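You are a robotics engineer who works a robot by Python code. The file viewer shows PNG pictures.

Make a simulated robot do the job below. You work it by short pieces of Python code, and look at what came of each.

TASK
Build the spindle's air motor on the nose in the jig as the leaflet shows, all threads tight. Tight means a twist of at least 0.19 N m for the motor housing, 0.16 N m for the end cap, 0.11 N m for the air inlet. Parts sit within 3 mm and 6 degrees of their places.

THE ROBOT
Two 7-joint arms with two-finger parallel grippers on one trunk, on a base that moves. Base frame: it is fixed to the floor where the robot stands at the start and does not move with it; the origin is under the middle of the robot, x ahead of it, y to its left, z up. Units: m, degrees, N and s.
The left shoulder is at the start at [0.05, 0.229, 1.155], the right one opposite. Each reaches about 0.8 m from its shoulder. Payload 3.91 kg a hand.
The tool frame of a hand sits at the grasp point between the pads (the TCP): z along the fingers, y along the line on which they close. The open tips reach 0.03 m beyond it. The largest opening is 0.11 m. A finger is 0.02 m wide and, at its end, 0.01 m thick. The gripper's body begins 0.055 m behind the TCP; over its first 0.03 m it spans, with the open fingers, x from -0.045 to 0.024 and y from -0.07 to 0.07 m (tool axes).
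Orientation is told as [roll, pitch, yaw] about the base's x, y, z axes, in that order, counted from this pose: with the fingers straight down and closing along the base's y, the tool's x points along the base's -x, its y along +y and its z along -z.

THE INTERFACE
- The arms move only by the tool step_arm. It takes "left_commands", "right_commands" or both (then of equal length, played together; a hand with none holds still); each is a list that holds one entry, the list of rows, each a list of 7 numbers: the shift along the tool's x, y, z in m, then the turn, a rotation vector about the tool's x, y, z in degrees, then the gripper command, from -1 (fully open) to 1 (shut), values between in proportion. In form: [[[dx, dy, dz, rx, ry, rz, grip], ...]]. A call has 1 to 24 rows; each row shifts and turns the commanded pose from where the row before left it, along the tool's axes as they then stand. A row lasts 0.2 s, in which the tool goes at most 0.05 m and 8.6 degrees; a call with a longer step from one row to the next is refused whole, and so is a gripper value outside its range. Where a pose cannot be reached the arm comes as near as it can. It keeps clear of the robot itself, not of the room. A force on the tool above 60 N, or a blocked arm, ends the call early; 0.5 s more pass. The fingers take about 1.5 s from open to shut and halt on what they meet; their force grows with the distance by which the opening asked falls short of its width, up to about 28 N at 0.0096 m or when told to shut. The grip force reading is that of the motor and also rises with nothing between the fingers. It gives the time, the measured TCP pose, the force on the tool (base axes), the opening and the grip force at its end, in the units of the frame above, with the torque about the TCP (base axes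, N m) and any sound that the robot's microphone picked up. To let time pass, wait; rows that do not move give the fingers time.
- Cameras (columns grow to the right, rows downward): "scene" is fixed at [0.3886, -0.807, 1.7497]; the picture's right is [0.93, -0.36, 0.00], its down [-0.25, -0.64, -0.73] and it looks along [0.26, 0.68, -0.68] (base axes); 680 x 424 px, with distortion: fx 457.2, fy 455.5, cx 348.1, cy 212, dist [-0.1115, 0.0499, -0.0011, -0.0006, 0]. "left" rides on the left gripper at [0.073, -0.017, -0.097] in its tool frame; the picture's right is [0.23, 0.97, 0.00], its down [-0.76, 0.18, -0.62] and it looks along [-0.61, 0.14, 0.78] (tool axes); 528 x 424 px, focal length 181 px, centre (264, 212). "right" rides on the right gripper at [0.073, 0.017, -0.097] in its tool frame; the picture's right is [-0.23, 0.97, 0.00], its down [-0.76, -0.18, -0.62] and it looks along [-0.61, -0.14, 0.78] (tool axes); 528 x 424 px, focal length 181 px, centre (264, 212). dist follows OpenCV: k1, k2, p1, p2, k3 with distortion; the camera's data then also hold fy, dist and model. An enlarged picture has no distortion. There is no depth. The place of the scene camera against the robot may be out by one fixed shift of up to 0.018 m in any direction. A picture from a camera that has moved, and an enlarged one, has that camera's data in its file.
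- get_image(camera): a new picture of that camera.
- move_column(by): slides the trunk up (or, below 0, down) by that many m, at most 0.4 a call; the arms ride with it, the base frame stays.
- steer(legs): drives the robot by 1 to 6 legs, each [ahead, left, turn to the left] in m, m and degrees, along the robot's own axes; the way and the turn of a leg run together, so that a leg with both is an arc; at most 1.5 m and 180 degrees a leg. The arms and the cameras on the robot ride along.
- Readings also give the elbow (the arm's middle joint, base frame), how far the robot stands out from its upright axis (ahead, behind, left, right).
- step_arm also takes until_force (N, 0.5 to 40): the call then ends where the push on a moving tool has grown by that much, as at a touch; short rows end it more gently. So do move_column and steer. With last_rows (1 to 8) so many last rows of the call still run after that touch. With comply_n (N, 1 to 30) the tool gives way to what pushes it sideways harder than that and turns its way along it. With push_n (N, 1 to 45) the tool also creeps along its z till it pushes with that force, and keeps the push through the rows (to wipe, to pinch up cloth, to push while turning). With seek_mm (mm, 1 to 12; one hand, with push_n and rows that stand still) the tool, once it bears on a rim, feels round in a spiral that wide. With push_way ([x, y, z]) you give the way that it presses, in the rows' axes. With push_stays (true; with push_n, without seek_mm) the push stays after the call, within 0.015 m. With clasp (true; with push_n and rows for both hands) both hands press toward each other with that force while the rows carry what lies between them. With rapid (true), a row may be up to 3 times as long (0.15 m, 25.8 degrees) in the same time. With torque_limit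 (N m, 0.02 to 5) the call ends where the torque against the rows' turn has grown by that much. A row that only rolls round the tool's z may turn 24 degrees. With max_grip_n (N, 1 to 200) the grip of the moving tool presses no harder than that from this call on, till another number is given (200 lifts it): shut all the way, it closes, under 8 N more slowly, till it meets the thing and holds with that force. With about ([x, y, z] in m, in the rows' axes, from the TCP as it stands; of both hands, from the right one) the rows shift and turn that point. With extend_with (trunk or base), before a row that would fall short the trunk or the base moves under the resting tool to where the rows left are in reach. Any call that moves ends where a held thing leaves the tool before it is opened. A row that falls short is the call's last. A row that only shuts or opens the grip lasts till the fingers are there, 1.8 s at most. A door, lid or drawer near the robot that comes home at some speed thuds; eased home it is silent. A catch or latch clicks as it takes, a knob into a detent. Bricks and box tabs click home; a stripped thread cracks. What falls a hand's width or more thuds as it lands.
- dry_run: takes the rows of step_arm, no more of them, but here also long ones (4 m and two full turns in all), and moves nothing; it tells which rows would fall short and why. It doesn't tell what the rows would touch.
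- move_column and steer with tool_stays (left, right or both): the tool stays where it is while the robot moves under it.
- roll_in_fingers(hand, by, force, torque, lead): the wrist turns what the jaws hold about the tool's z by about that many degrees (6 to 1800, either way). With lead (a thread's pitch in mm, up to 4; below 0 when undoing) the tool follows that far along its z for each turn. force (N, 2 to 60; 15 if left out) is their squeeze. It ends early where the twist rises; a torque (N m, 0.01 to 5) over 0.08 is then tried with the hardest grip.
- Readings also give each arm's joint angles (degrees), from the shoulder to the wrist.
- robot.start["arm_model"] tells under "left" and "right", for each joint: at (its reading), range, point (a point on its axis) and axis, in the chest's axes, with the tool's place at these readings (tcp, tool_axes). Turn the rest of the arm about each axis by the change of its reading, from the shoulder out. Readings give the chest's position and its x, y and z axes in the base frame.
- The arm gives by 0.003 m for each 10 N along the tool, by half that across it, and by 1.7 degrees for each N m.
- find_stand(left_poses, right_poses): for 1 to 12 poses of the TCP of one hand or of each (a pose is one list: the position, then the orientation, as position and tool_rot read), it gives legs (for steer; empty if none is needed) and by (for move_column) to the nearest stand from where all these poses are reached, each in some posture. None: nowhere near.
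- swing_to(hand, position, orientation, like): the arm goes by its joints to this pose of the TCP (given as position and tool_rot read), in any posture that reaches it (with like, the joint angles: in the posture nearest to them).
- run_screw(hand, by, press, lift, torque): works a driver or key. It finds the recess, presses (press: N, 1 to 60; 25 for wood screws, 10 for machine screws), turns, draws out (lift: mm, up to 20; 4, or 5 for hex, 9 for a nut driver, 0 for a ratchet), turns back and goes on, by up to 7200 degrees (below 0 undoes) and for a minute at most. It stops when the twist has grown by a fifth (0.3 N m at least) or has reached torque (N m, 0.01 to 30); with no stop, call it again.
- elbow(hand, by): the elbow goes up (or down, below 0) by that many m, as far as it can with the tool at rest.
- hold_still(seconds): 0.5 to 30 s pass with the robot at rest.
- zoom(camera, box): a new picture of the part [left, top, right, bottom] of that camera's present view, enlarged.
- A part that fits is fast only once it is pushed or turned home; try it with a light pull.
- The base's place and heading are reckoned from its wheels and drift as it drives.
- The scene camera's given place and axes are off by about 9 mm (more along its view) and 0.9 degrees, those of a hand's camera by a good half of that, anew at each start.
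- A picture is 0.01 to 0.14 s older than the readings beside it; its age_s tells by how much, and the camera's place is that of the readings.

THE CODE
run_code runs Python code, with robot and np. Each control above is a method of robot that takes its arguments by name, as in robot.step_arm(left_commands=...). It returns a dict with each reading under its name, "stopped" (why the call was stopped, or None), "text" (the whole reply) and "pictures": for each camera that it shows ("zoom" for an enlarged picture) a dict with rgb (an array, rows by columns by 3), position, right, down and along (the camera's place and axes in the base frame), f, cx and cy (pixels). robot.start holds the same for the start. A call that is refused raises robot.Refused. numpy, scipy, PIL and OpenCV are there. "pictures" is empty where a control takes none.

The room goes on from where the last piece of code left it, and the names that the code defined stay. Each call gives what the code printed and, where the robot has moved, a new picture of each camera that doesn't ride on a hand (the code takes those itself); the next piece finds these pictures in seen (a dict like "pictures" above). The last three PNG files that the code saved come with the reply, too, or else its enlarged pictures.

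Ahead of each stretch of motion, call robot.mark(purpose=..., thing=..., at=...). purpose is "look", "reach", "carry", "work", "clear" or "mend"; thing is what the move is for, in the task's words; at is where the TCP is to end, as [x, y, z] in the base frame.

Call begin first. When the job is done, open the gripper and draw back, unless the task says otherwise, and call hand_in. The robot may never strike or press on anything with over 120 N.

Request:
begin()

```text
The code runs in /workdir/runs/start0.
time_s: 0.0
left_position: [0.4125, 0.3384, 1.1292]
left_tool_rot: [0.1, 0.0, 0.0]
left_ft_force: [0.2, -1.0, 0.2]
left_ft_torque: [-0.01, -0.01, -0.03]
left_finger_gap: 0.1101
left_gripper_force: 0.1
left_joint angles: [-26.0, 124.9, 36.6, 102.5, 121.4, -88.5, 30.8]
left_elbow: [0.1449, 0.4767, 1.3154]
right_position: [0.2836, -0.0525, 1.1921]
right_tool_rot: [0.0, 0.0, -0.1]
right_ft_force: [0.7, 0.3, -0.9]
right_ft_torque: [0.01, -0.01, 0.0]
right_finger_gap: 0.1098
right_gripper_force: 0.1
right_joint angles: [111.2, 21.9, -65.2, 112.7, -57.3, 110.0, -78.7]
right_elbow: [0.3217, -0.3279, 1.2689]
trunk travel left (down, up): [-0.375, 0.128]
robot x, y, heading: [0.0002, 0.0005, 0.0]
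stands out: [0.46, 0.295, 0.55, 0.392]
chest position: [0.0003, 0.0005, 1.1552]
chest axes: [[1.0, 0.0, 0.0], [0.0, 1.0, 0.0], [0.0, 0.0, 1.0]]
at 0 s; pictures: scene
```

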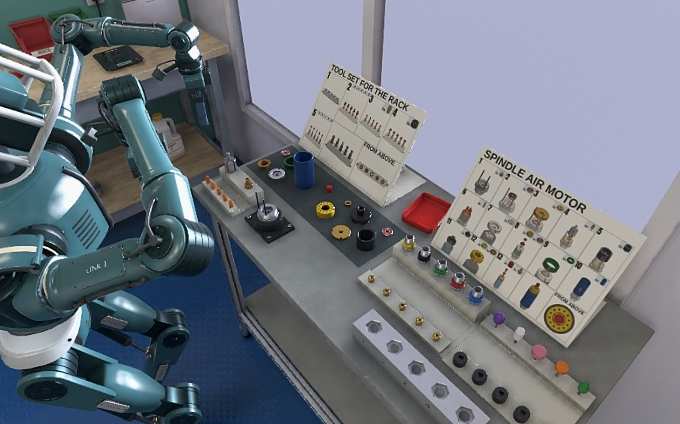

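```python
from PIL import Image
import json
print(robot.start.keys())
print(robot.start['arm_model'])
def save(p,name,scale=1):
    im=Image.fromarray(np.asarray(p['rgb']).astype(np.uint8))
    if scale!=1: im=im.resize((int(im.width*scale),int(im.height*scale)),Image.LANCZOS)
    im.save(name)
r=robot.zoom(camera='scene',box=[425,140,655,350]); z=r['pictures']['zoom']; print(z['rgb'].shape,{k:v for k,v in z.items() if k!='rgb'}); save(z,'a.png')
r=robot.zoom(camera='scene',box=[190,130,410,270]); z=r['pictures']['zoom']; save(z,'b.png')
```

```text
dict_keys(['stopped', 'text', 'time_s', 'left_position', 'left_tool_rot', 'left_ft_force', 'left_ft_torque', 'left_finger_gap', 'left_gripper_force', 'left_joint angles', 'left_elbow', 'right_position', 'right_tool_rot', 'right_ft_force', 'right_ft_torque', 'right_finger_gap', 'right_gripper_force', 'right_joint angles', 'right_elbow', 'trunk travel left (down, up)', 'robot x, y, heading', 'stands out', 'chest position', 'chest axes', 'pictures', 'arm_model'])
{'left': {'at': [-25.96, 124.88, 36.6, 102.55, 121.4, -88.53, 30.79], 'range': [[-66.0, 170.0], [-23.0, 147.0], [-147.0, 147.0], [2.0, 144.0], [-164.0, 164.0], [-115.0, 115.0], [-172.0, 172.0]], 'point': [[0.05, 0.1646, 0.0], [0.05, 0.229, 0.0], [0.0733, 0.3053, 0.0478], [0.1463, 0.4765, 0.1612], [0.2377, 0.442, 0.1691], [0.413, 0.3377, 0.164], [0.413, 0.3377, 0.109]], 'axis': [[0.0, -1.0, 0.0], [0.8991, 0.0, -0.4377], [-0.2503, -0.8204, -0.5142], [0.2479, 0.4591, -0.8531], [-0.8592, 0.5111, 0.0254], [-0.5112, -0.8594, -0.0003], [-0.0004, -0.0001, 1.0]], 'slides': [False, False, False, False, False, False, False], 'tcp': [0.4131, 0.3377, -0.026], 'tool_axes': [[-1.0, -0.0007, -0.0004], [-0.0007, 1.0, 0.0001], [0.0004, 0.0001, -1.0]]}, 'right': {'at': [111.19, 21.86, -65.16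, 112.67, -57.33, 110.04, -78.66], 'range': [[-66.0, 170.0], [-23.0, 147.0], [-147.0, 147.0], [2.0, 144.0], [-164.0, 164.0], [-115.0, 115.0], [-172.0, 172.0]], 'point': [[0.05, -0.1646, 0.0], [0.05, -0.229, 0.0], [0.1305, -0.2636, 0.0312], [0.3215, -0.3276, 0.1142], [0.3212, -0.2396, 0.1575], [0.2839, -0.0518, 0.2279], [0.2839, -0.0516, 0.1729]], 'axis': [[0.0, -1.0, 0.0], [0.3614, 0.0, -0.9324], [0.8653, -0.3724, 0.3354], [-0.4738, -0.3899, 0.7896], [-0.1828, 0.9207, 0.3449], [-0.9809, -0.1944, -0.0009], [0.0005, 0.0025, -1.0]], 'slides': [False, False, False, False, False, False, False], 'tcp': [0.284, -0.0513, 0.0379], 'tool_axes': [[-1.0, 0.0022, -0.0005], [0.0022, 1.0, 0.0025], [0.0005, 0.0025, -1.0]]}}
(423, 680, 3) {'position': array([ 0.3886, -0.807 ,  1.7497]), 'right': array([ 0.9334, -0.3588,  0.    ]), 'down': array([-0.2455, -0.6386, -0.7293]), 'along': array([ 0.2616,  0.6808, -0.6842]), 'f': 873.4, 'cx': -31.6, 'cy': 143.9, 'age_s': 0.079}
at 0 s; pictures: a.png, b.png
```

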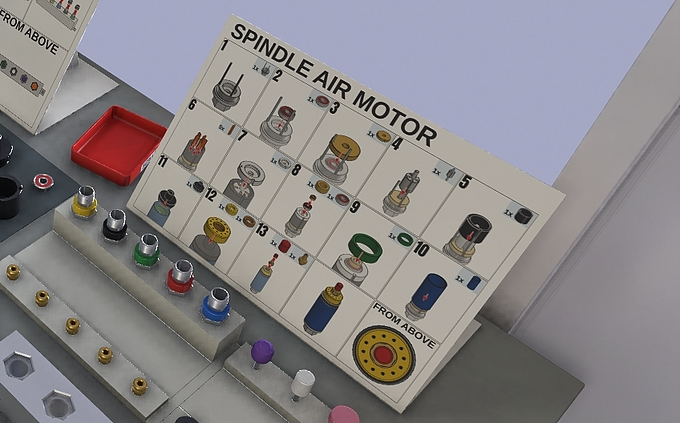

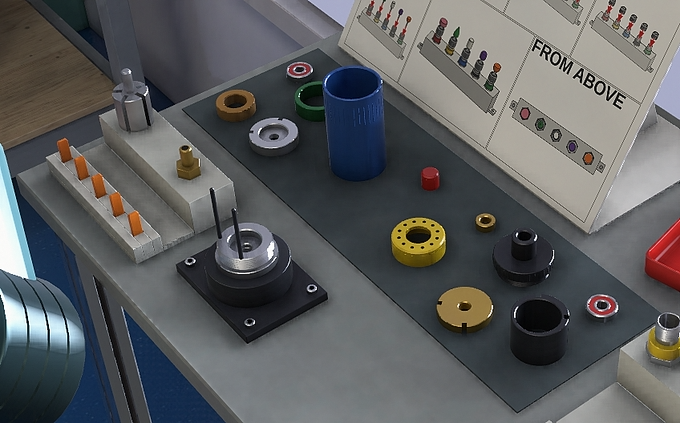

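```python
def zm(cam,box,name=None,scale=1):
    r=robot.zoom(camera=cam,box=list(box)); z=r['pictures']['zoom']
    if name: save(z,name,scale)
    return z
zm('scene',[460,150,560,215],'a.png',1.6)
zm('scene',[540,180,640,245],'b.png',1.6)
zm('scene',[435,190,535,255],'c.png',1.6)
```

```text
at 0 s; pictures: a.png, b.png, c.png
```

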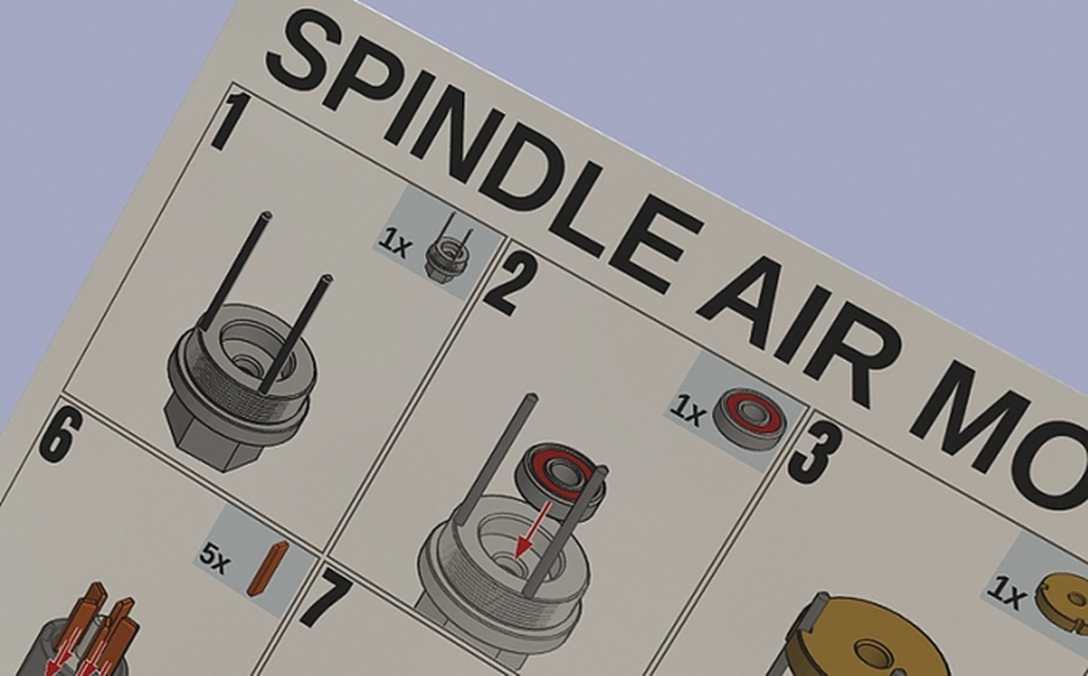

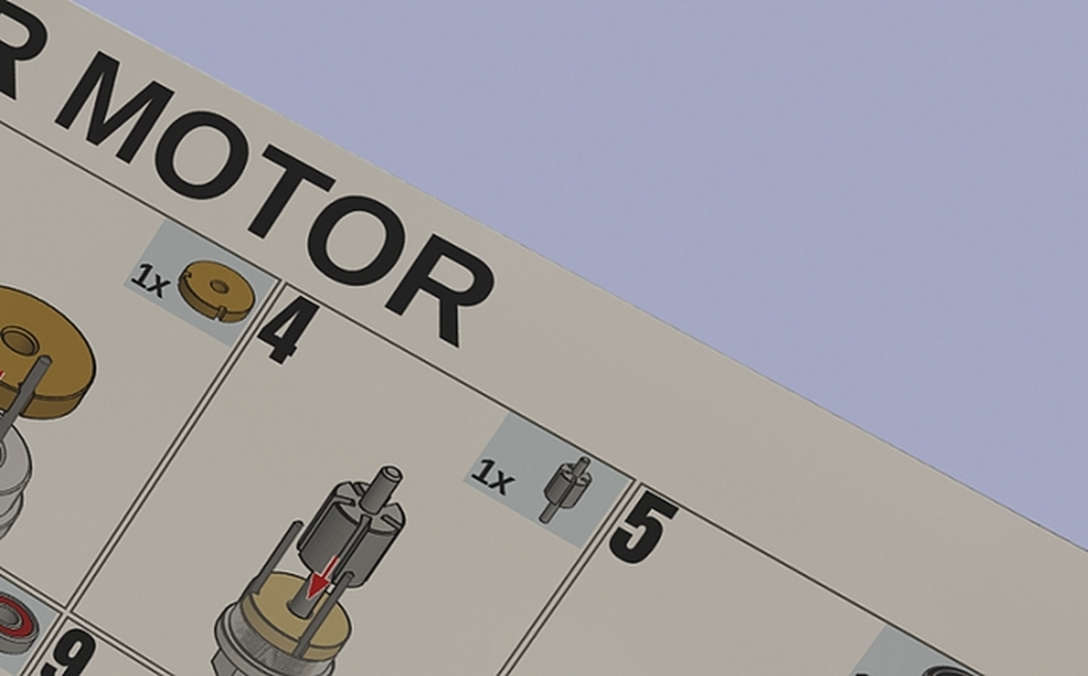

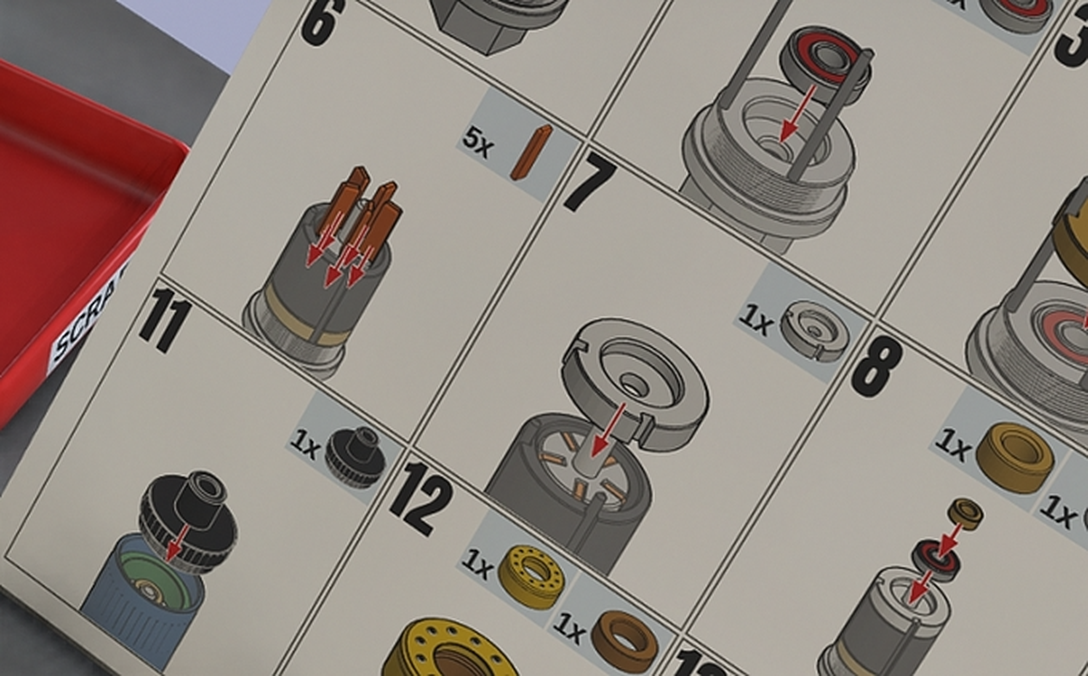

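```python
zm('scene',[520,225,620,290],'a.png',1.6)
zm('scene',[435,225,535,290],'b.png',1.6)
zm('scene',[495,270,605,345],'c.png',1.6)
```

```text
at 0 s; pictures: a.png, b.png, c.png
```

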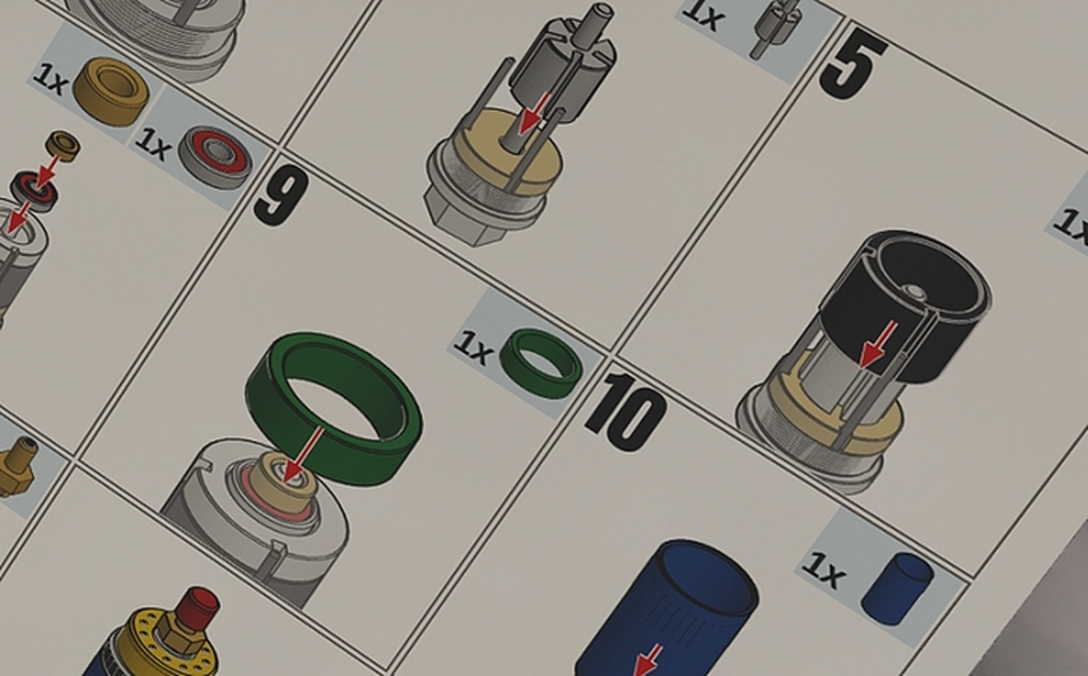

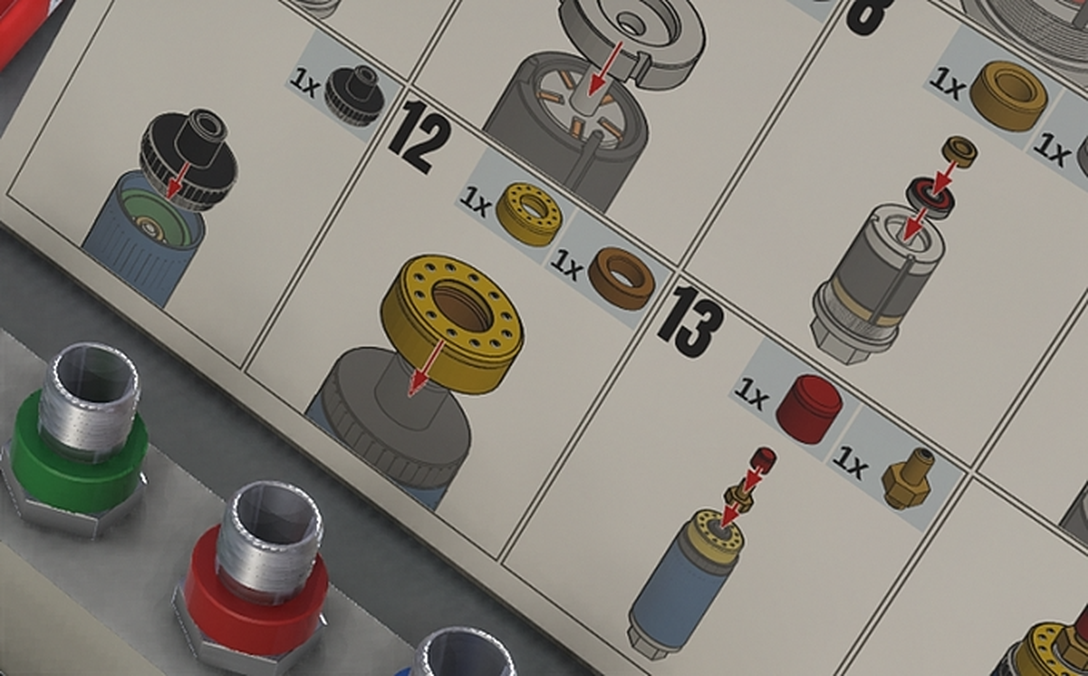

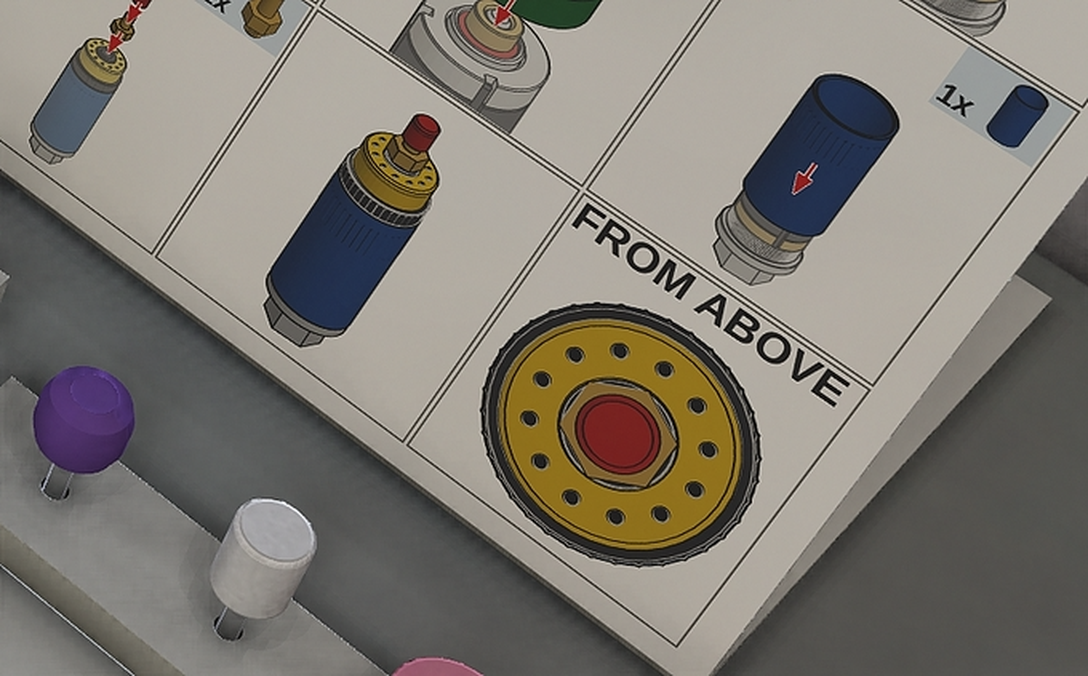

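```python
Z1=zm('scene',[195,145,295,207],'a.png',1.8)
Z2=zm('scene',[225,190,315,246],'b.png',1.8)
Z3=zm('scene',[305,190,405,256],'c.png',1.8)
```

```text
at 0 s; pictures: a.png, b.png, c.png
```

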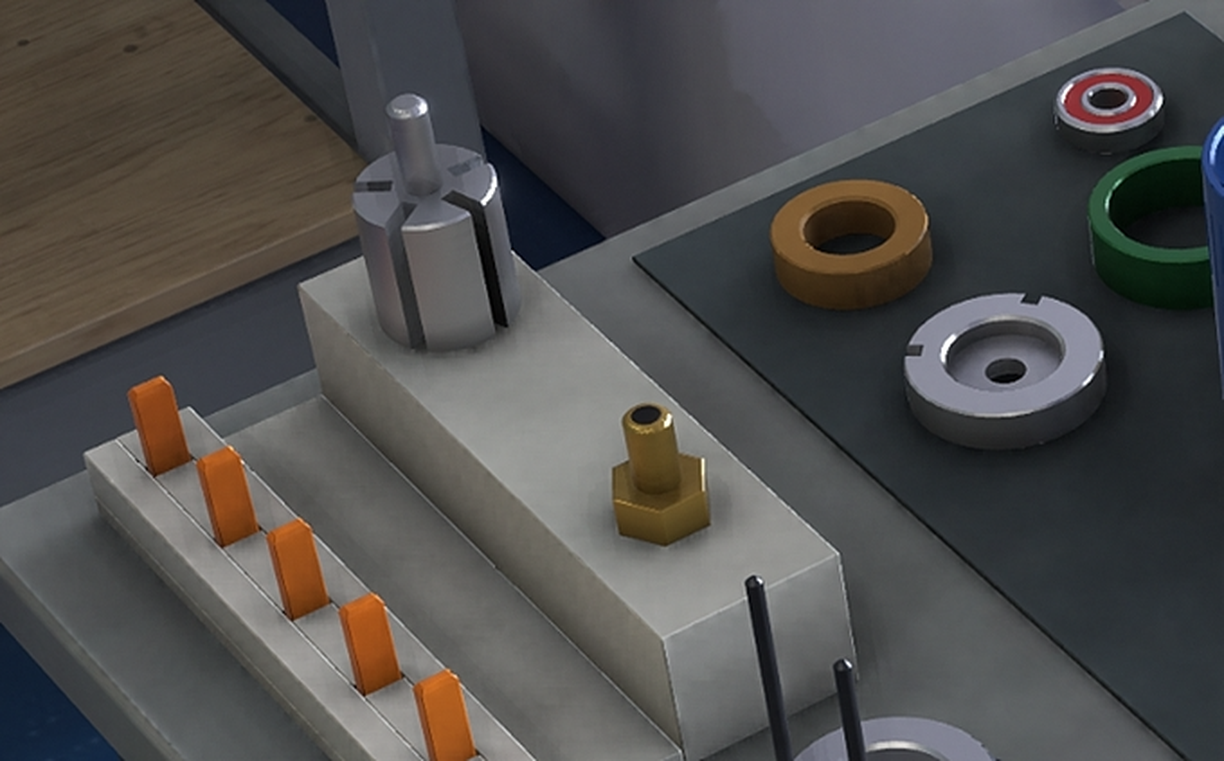

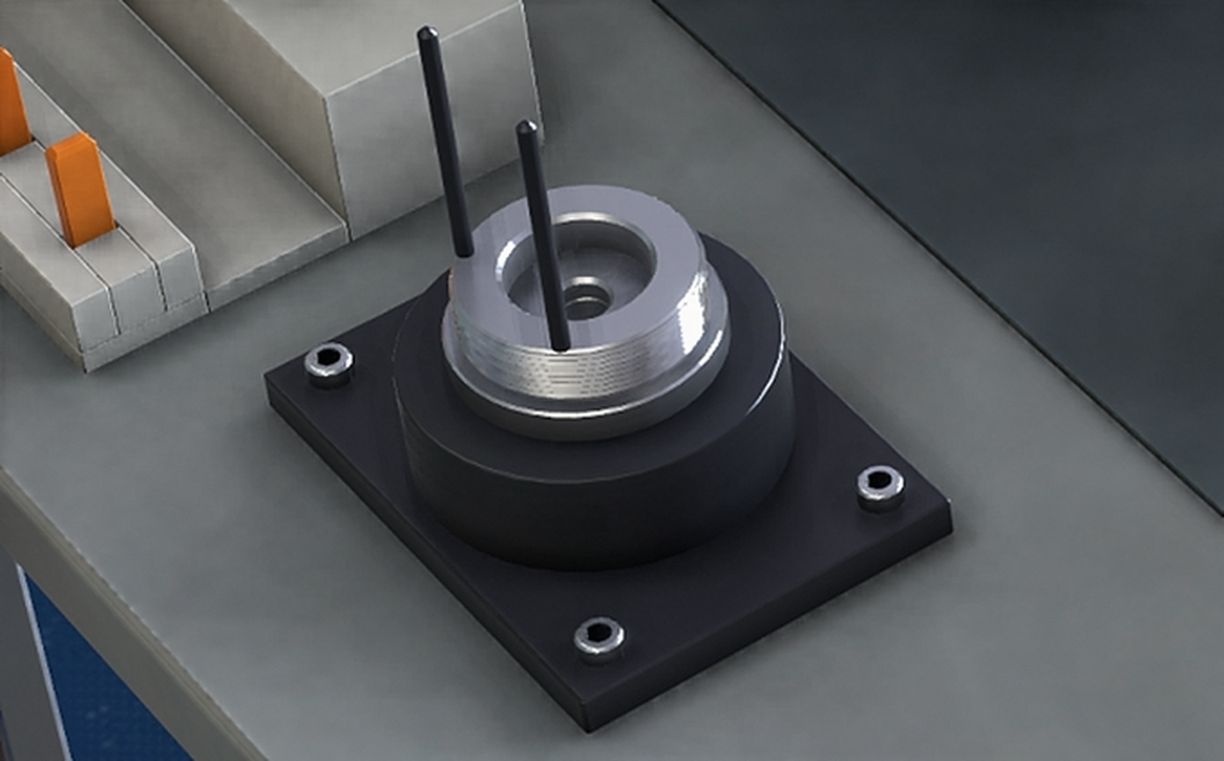

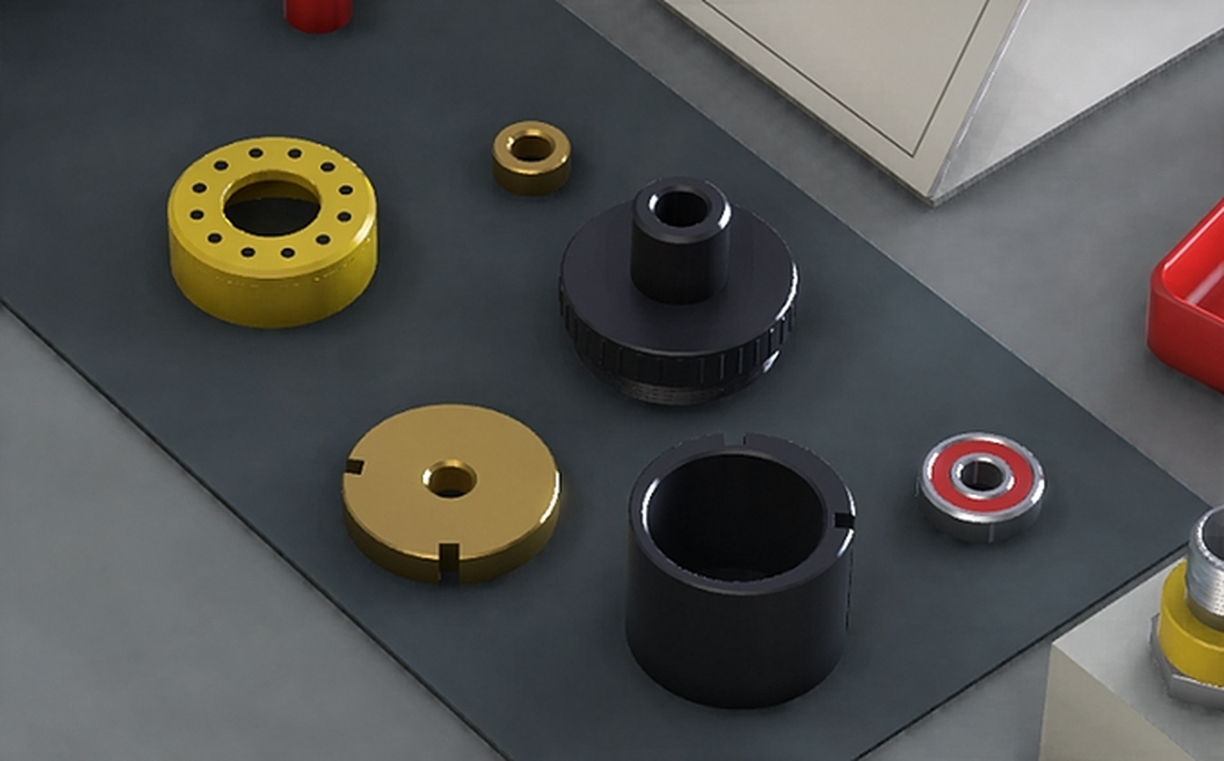

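```python
Z4=zm('scene',[250,140,350,202],'a.png',1.8)
L=robot.get_image(camera='left')['pictures']['left']; save(L,'b.png',2)
R=robot.get_image(camera='right')['pictures']['right']; save(R,'c.png',2)
print({k:v for k,v in L.items() if k!='rgb'})
print({k:v for k,v in R.items() if k!='rgb'})
print({k:v for k,v in robot.start['pictures']['scene'].items() if k!='rgb'})
```

```text
{'position': array([0.3406, 0.3206, 1.2262]), 'right': array([-2.254e-01,  9.743e-01,  6.000e-04]), 'down': array([0.7612, 0.1758, 0.6242]), 'along': array([ 0.608 ,  0.1412, -0.7812]), 'f': 180.8, 'cx': 264.0, 'cy': 212.0, 'age_s': 0.095}
{'position': array([ 0.211 , -0.0348,  1.2894]), 'right': array([0.2289, 0.9734, 0.0024]), 'down': array([ 0.7617, -0.1806,  0.6222]), 'along': array([ 0.6061, -0.1405, -0.7829]), 'f': 180.8, 'cx': 264.0, 'cy': 212.0, 'age_s': 0.111}
{'position': array([ 0.3886, -0.807 ,  1.7497]), 'right': array([ 0.9334, -0.3588,  0.    ]), 'down': array([-0.2455, -0.6386, -0.7293]), 'along': array([ 0.2616,  0.6808, -0.6842]), 'f': 457.2, 'cx': 348.1, 'cy': 212.0, 'fy': 455.5, 'dist': array([-0.1115,  0.0499, -0.0011, -0.0006,  0.    ]), 'model': 'radial', 'age_s': 0.079}
at 0 s; pictures: a.png, b.png, c.png
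```

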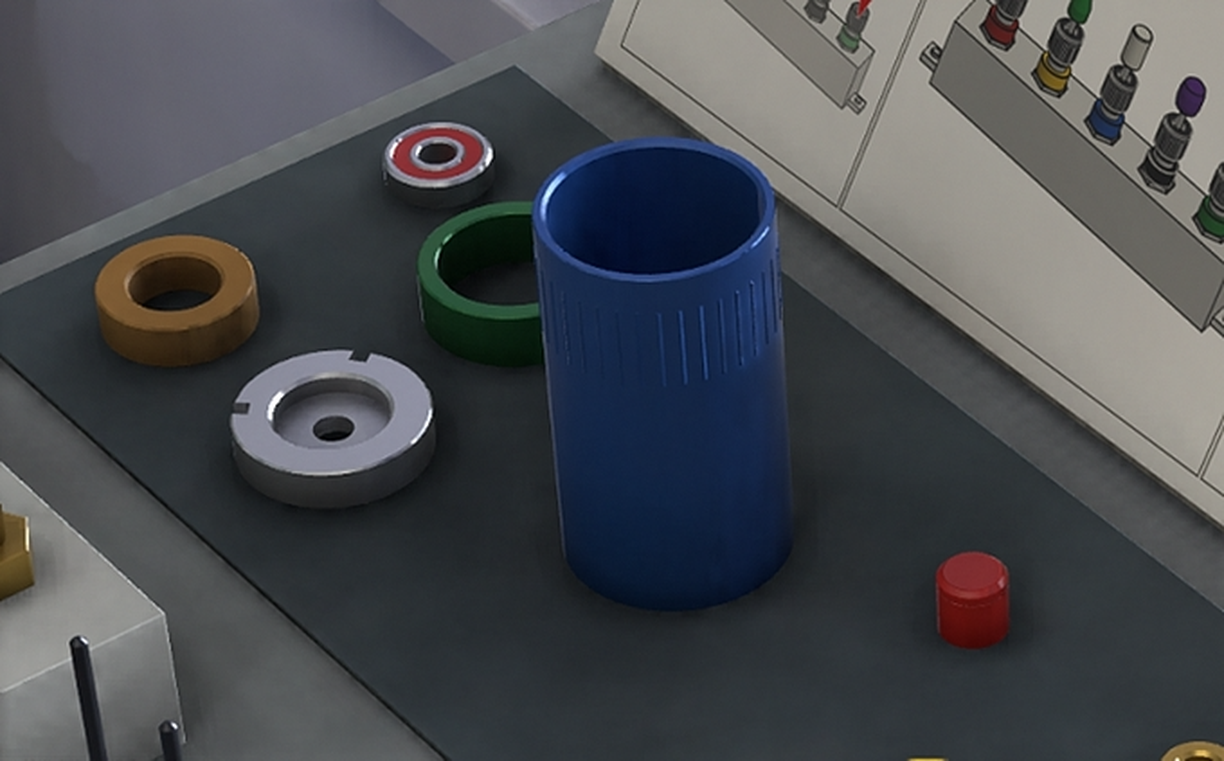

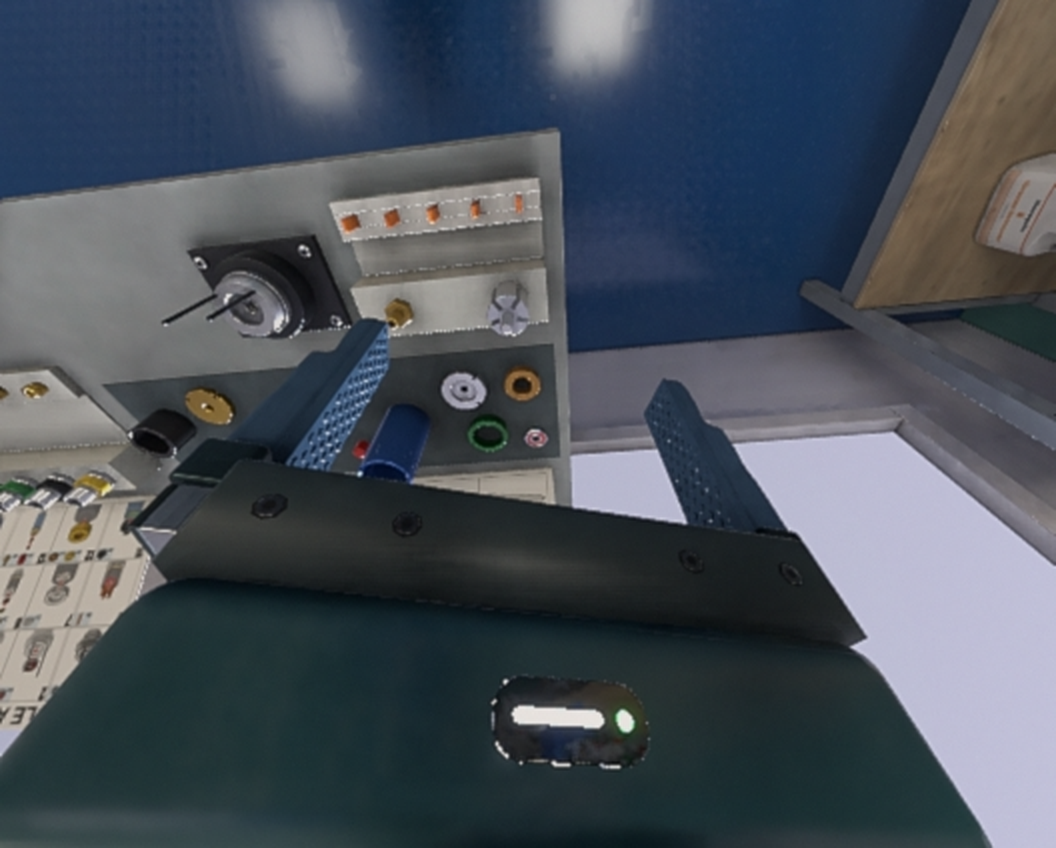

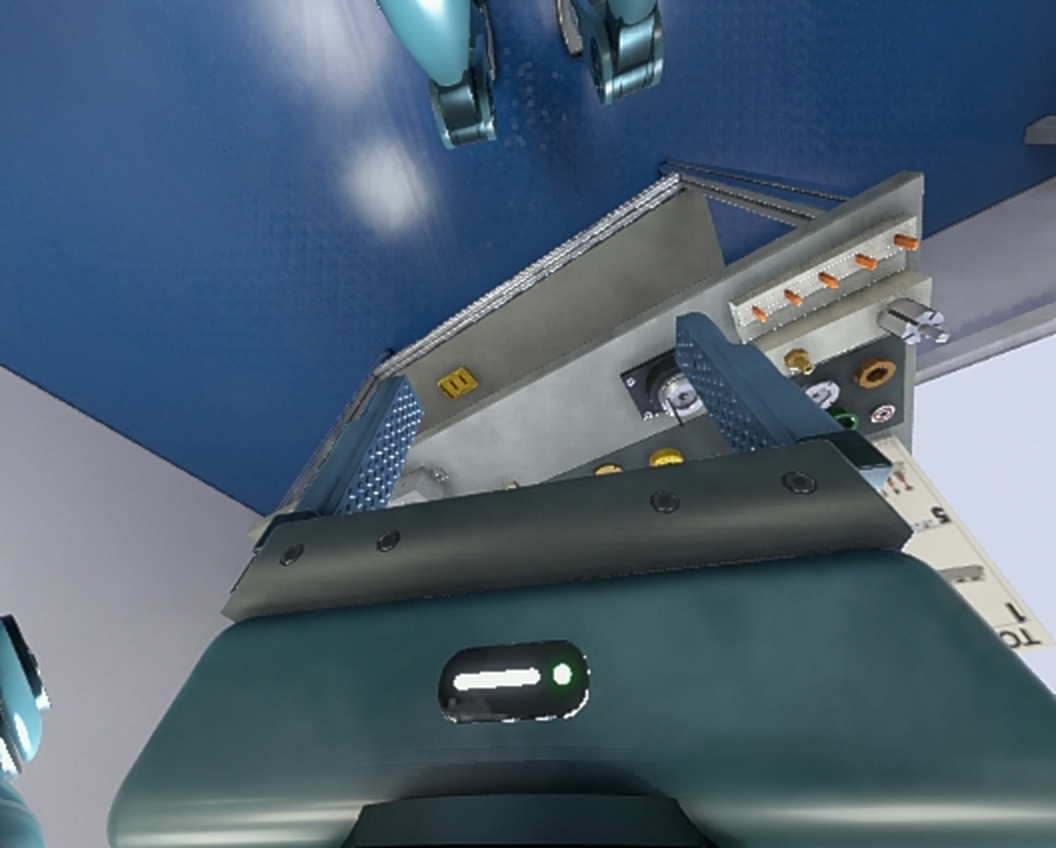

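```python
LZ1=zm('left',[75,105,185,193],'a.png',2)
LZ2=zm('left',[160,80,280,176],'b.png',2)
LZ3=zm('left',[170,155,290,251],'c.png',2)
for z in (LZ1,LZ2,LZ3): print(z['rgb'].shape,{k:v for k,v in z.items() if k!='rgb'})
```

```text
(424, 528, 3) {'position': array([0.3406, 0.3206, 1.2262]), 'right': array([-2.254e-01,  9.743e-01,  6.000e-04]), 'down': array([0.7612, 0.1758, 0.6242]), 'along': array([ 0.608 ,  0.1412, -0.7812]), 'f': 868.0, 'cx': 907.2, 'cy': 514.4, 'age_s': 0.095}
(424, 528, 3) {'position': array([0.3406, 0.3206, 1.2262]), 'right': array([-2.254e-01,  9.743e-01,  6.000e-04]), 'down': array([0.7612, 0.1758, 0.6242]), 'along': array([ 0.608 ,  0.1412, -0.7812]), 'f': 795.6, 'cx': 457.6, 'cy': 581.6, 'age_s': 0.095}
(424, 528, 3) {'position': array([0.3406, 0.3206, 1.2262]), 'right': array([-2.254e-01,  9.743e-01,  6.000e-04]), 'down': array([0.7612, 0.1758, 0.6242]), 'along': array([ 0.608 ,  0.1412, -0.7812]), 'f': 795.6, 'cx': 413.6, 'cy': 251.6, 'age_s': 0.095}
at 0 s; pictures: a.png, b.png, c.png
```

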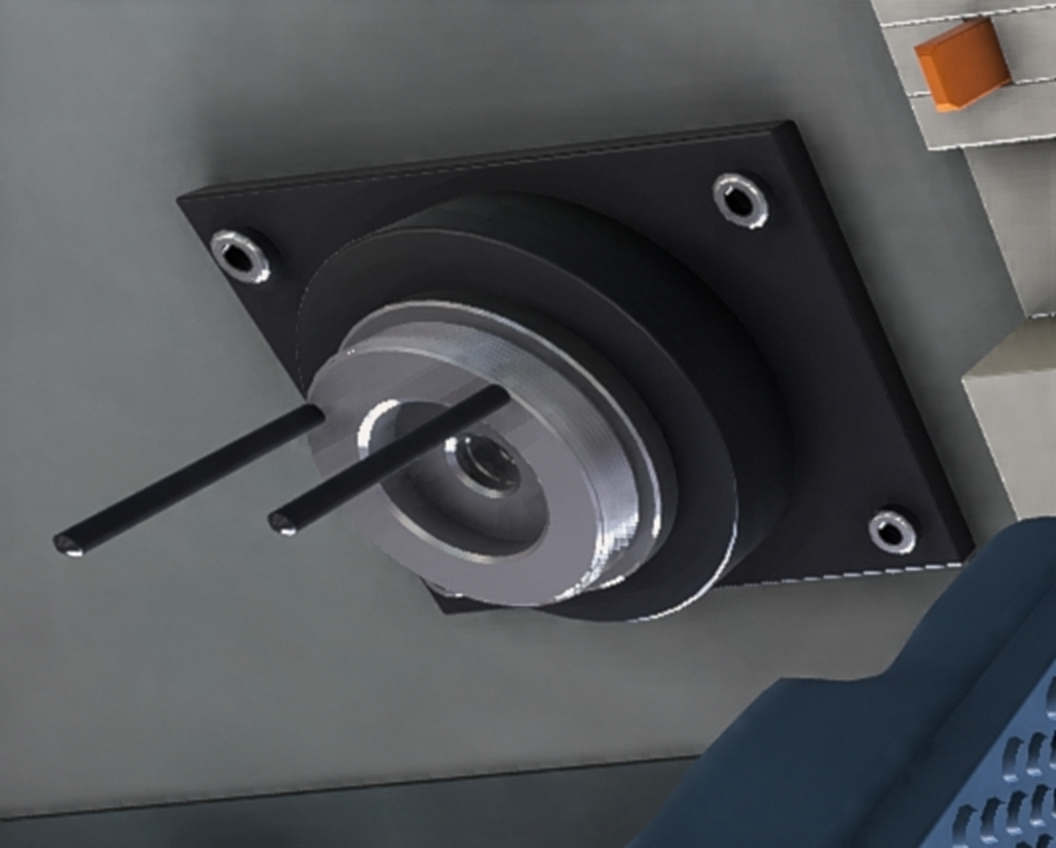

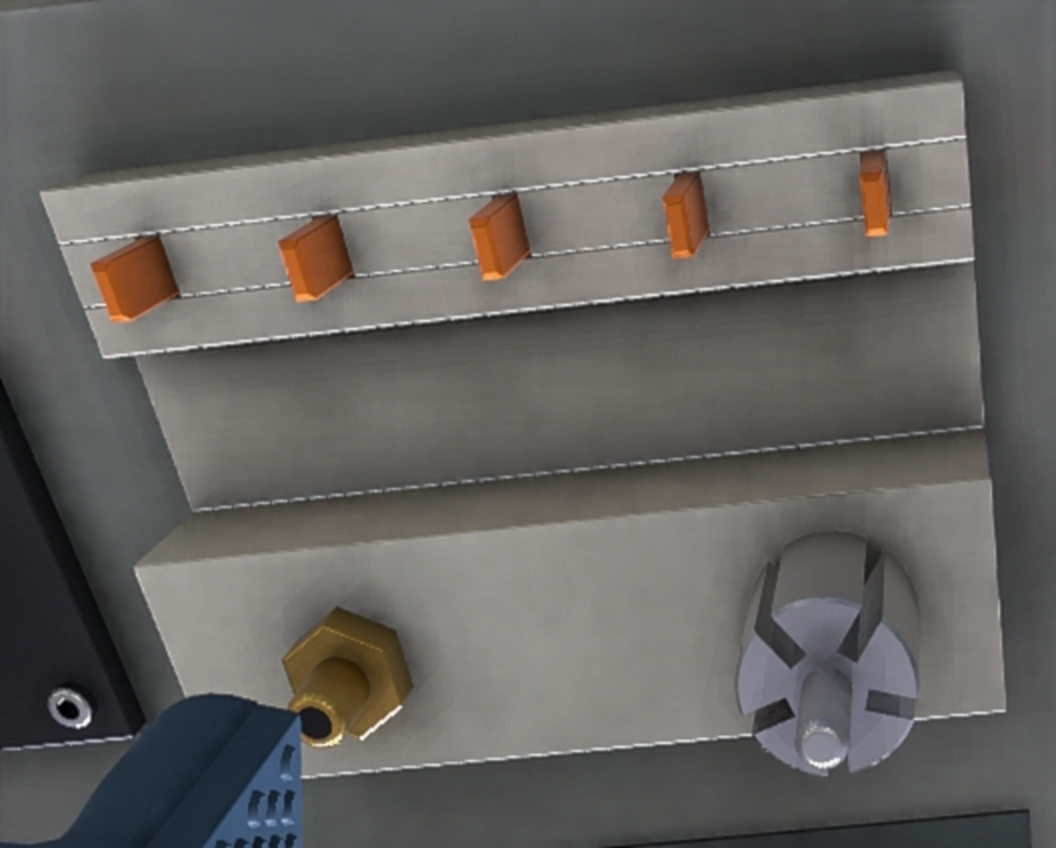

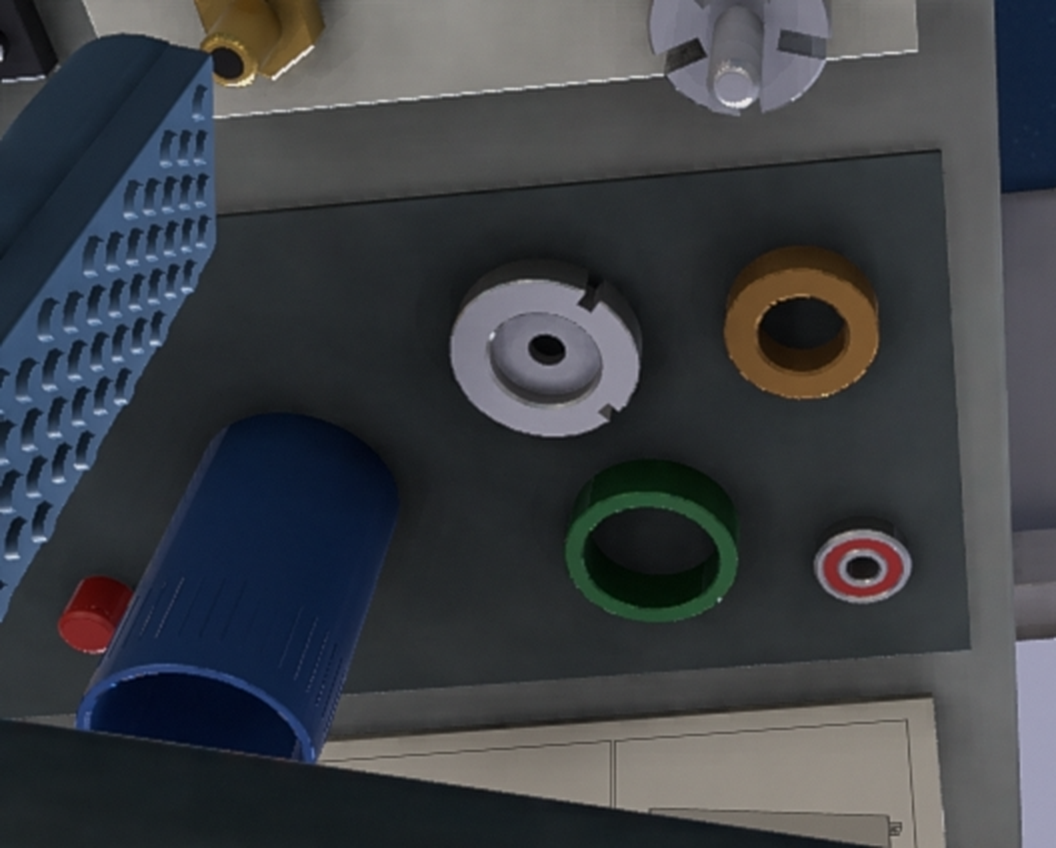

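```python
LZ4=zm('left',[45,170,133,241],'a.png',2)
RZ1=zm('right',[290,165,378,236],'b.png',2)
RZ2=zm('right',[355,105,485,225],'c.png',2)
for z in (LZ4,RZ1,RZ2): print(z['rgb'].shape,{k:v for k,v in z.items() if k!='rgb'})
```

```text
(424, 528, 3) {'position': array([0.3406, 0.3206, 1.2262]), 'right': array([-2.254e-01,  9.743e-01,  6.000e-04]), 'down': array([0.7612, 0.1758, 0.6242]), 'along': array([ 0.608 ,  0.1412, -0.7812]), 'f': 1079.9, 'cx': 1309.1, 'cy': 250.8, 'age_s': 0.095}
(424, 528, 3) {'position': array([ 0.211 , -0.0348,  1.2894]), 'right': array([0.2289, 0.9734, 0.0024]), 'down': array([ 0.7617, -0.1806,  0.6222]), 'along': array([ 0.6061, -0.1405, -0.7829]), 'f': 1079.9, 'cx': -154.0, 'cy': 280.7, 'age_s': 0.111}
(424, 528, 3) {'position': array([ 0.211 , -0.0348,  1.2894]), 'right': array([0.2289, 0.9734, 0.0024]), 'down': array([ 0.7617, -0.1806,  0.6222]), 'along': array([ 0.6061, -0.1405, -0.7829]), 'f': 638.9, 'cx': -287.2, 'cy': 378.1, 'age_s': 0.111}
at 0 s; pictures: a.png, b.png, c.png
```

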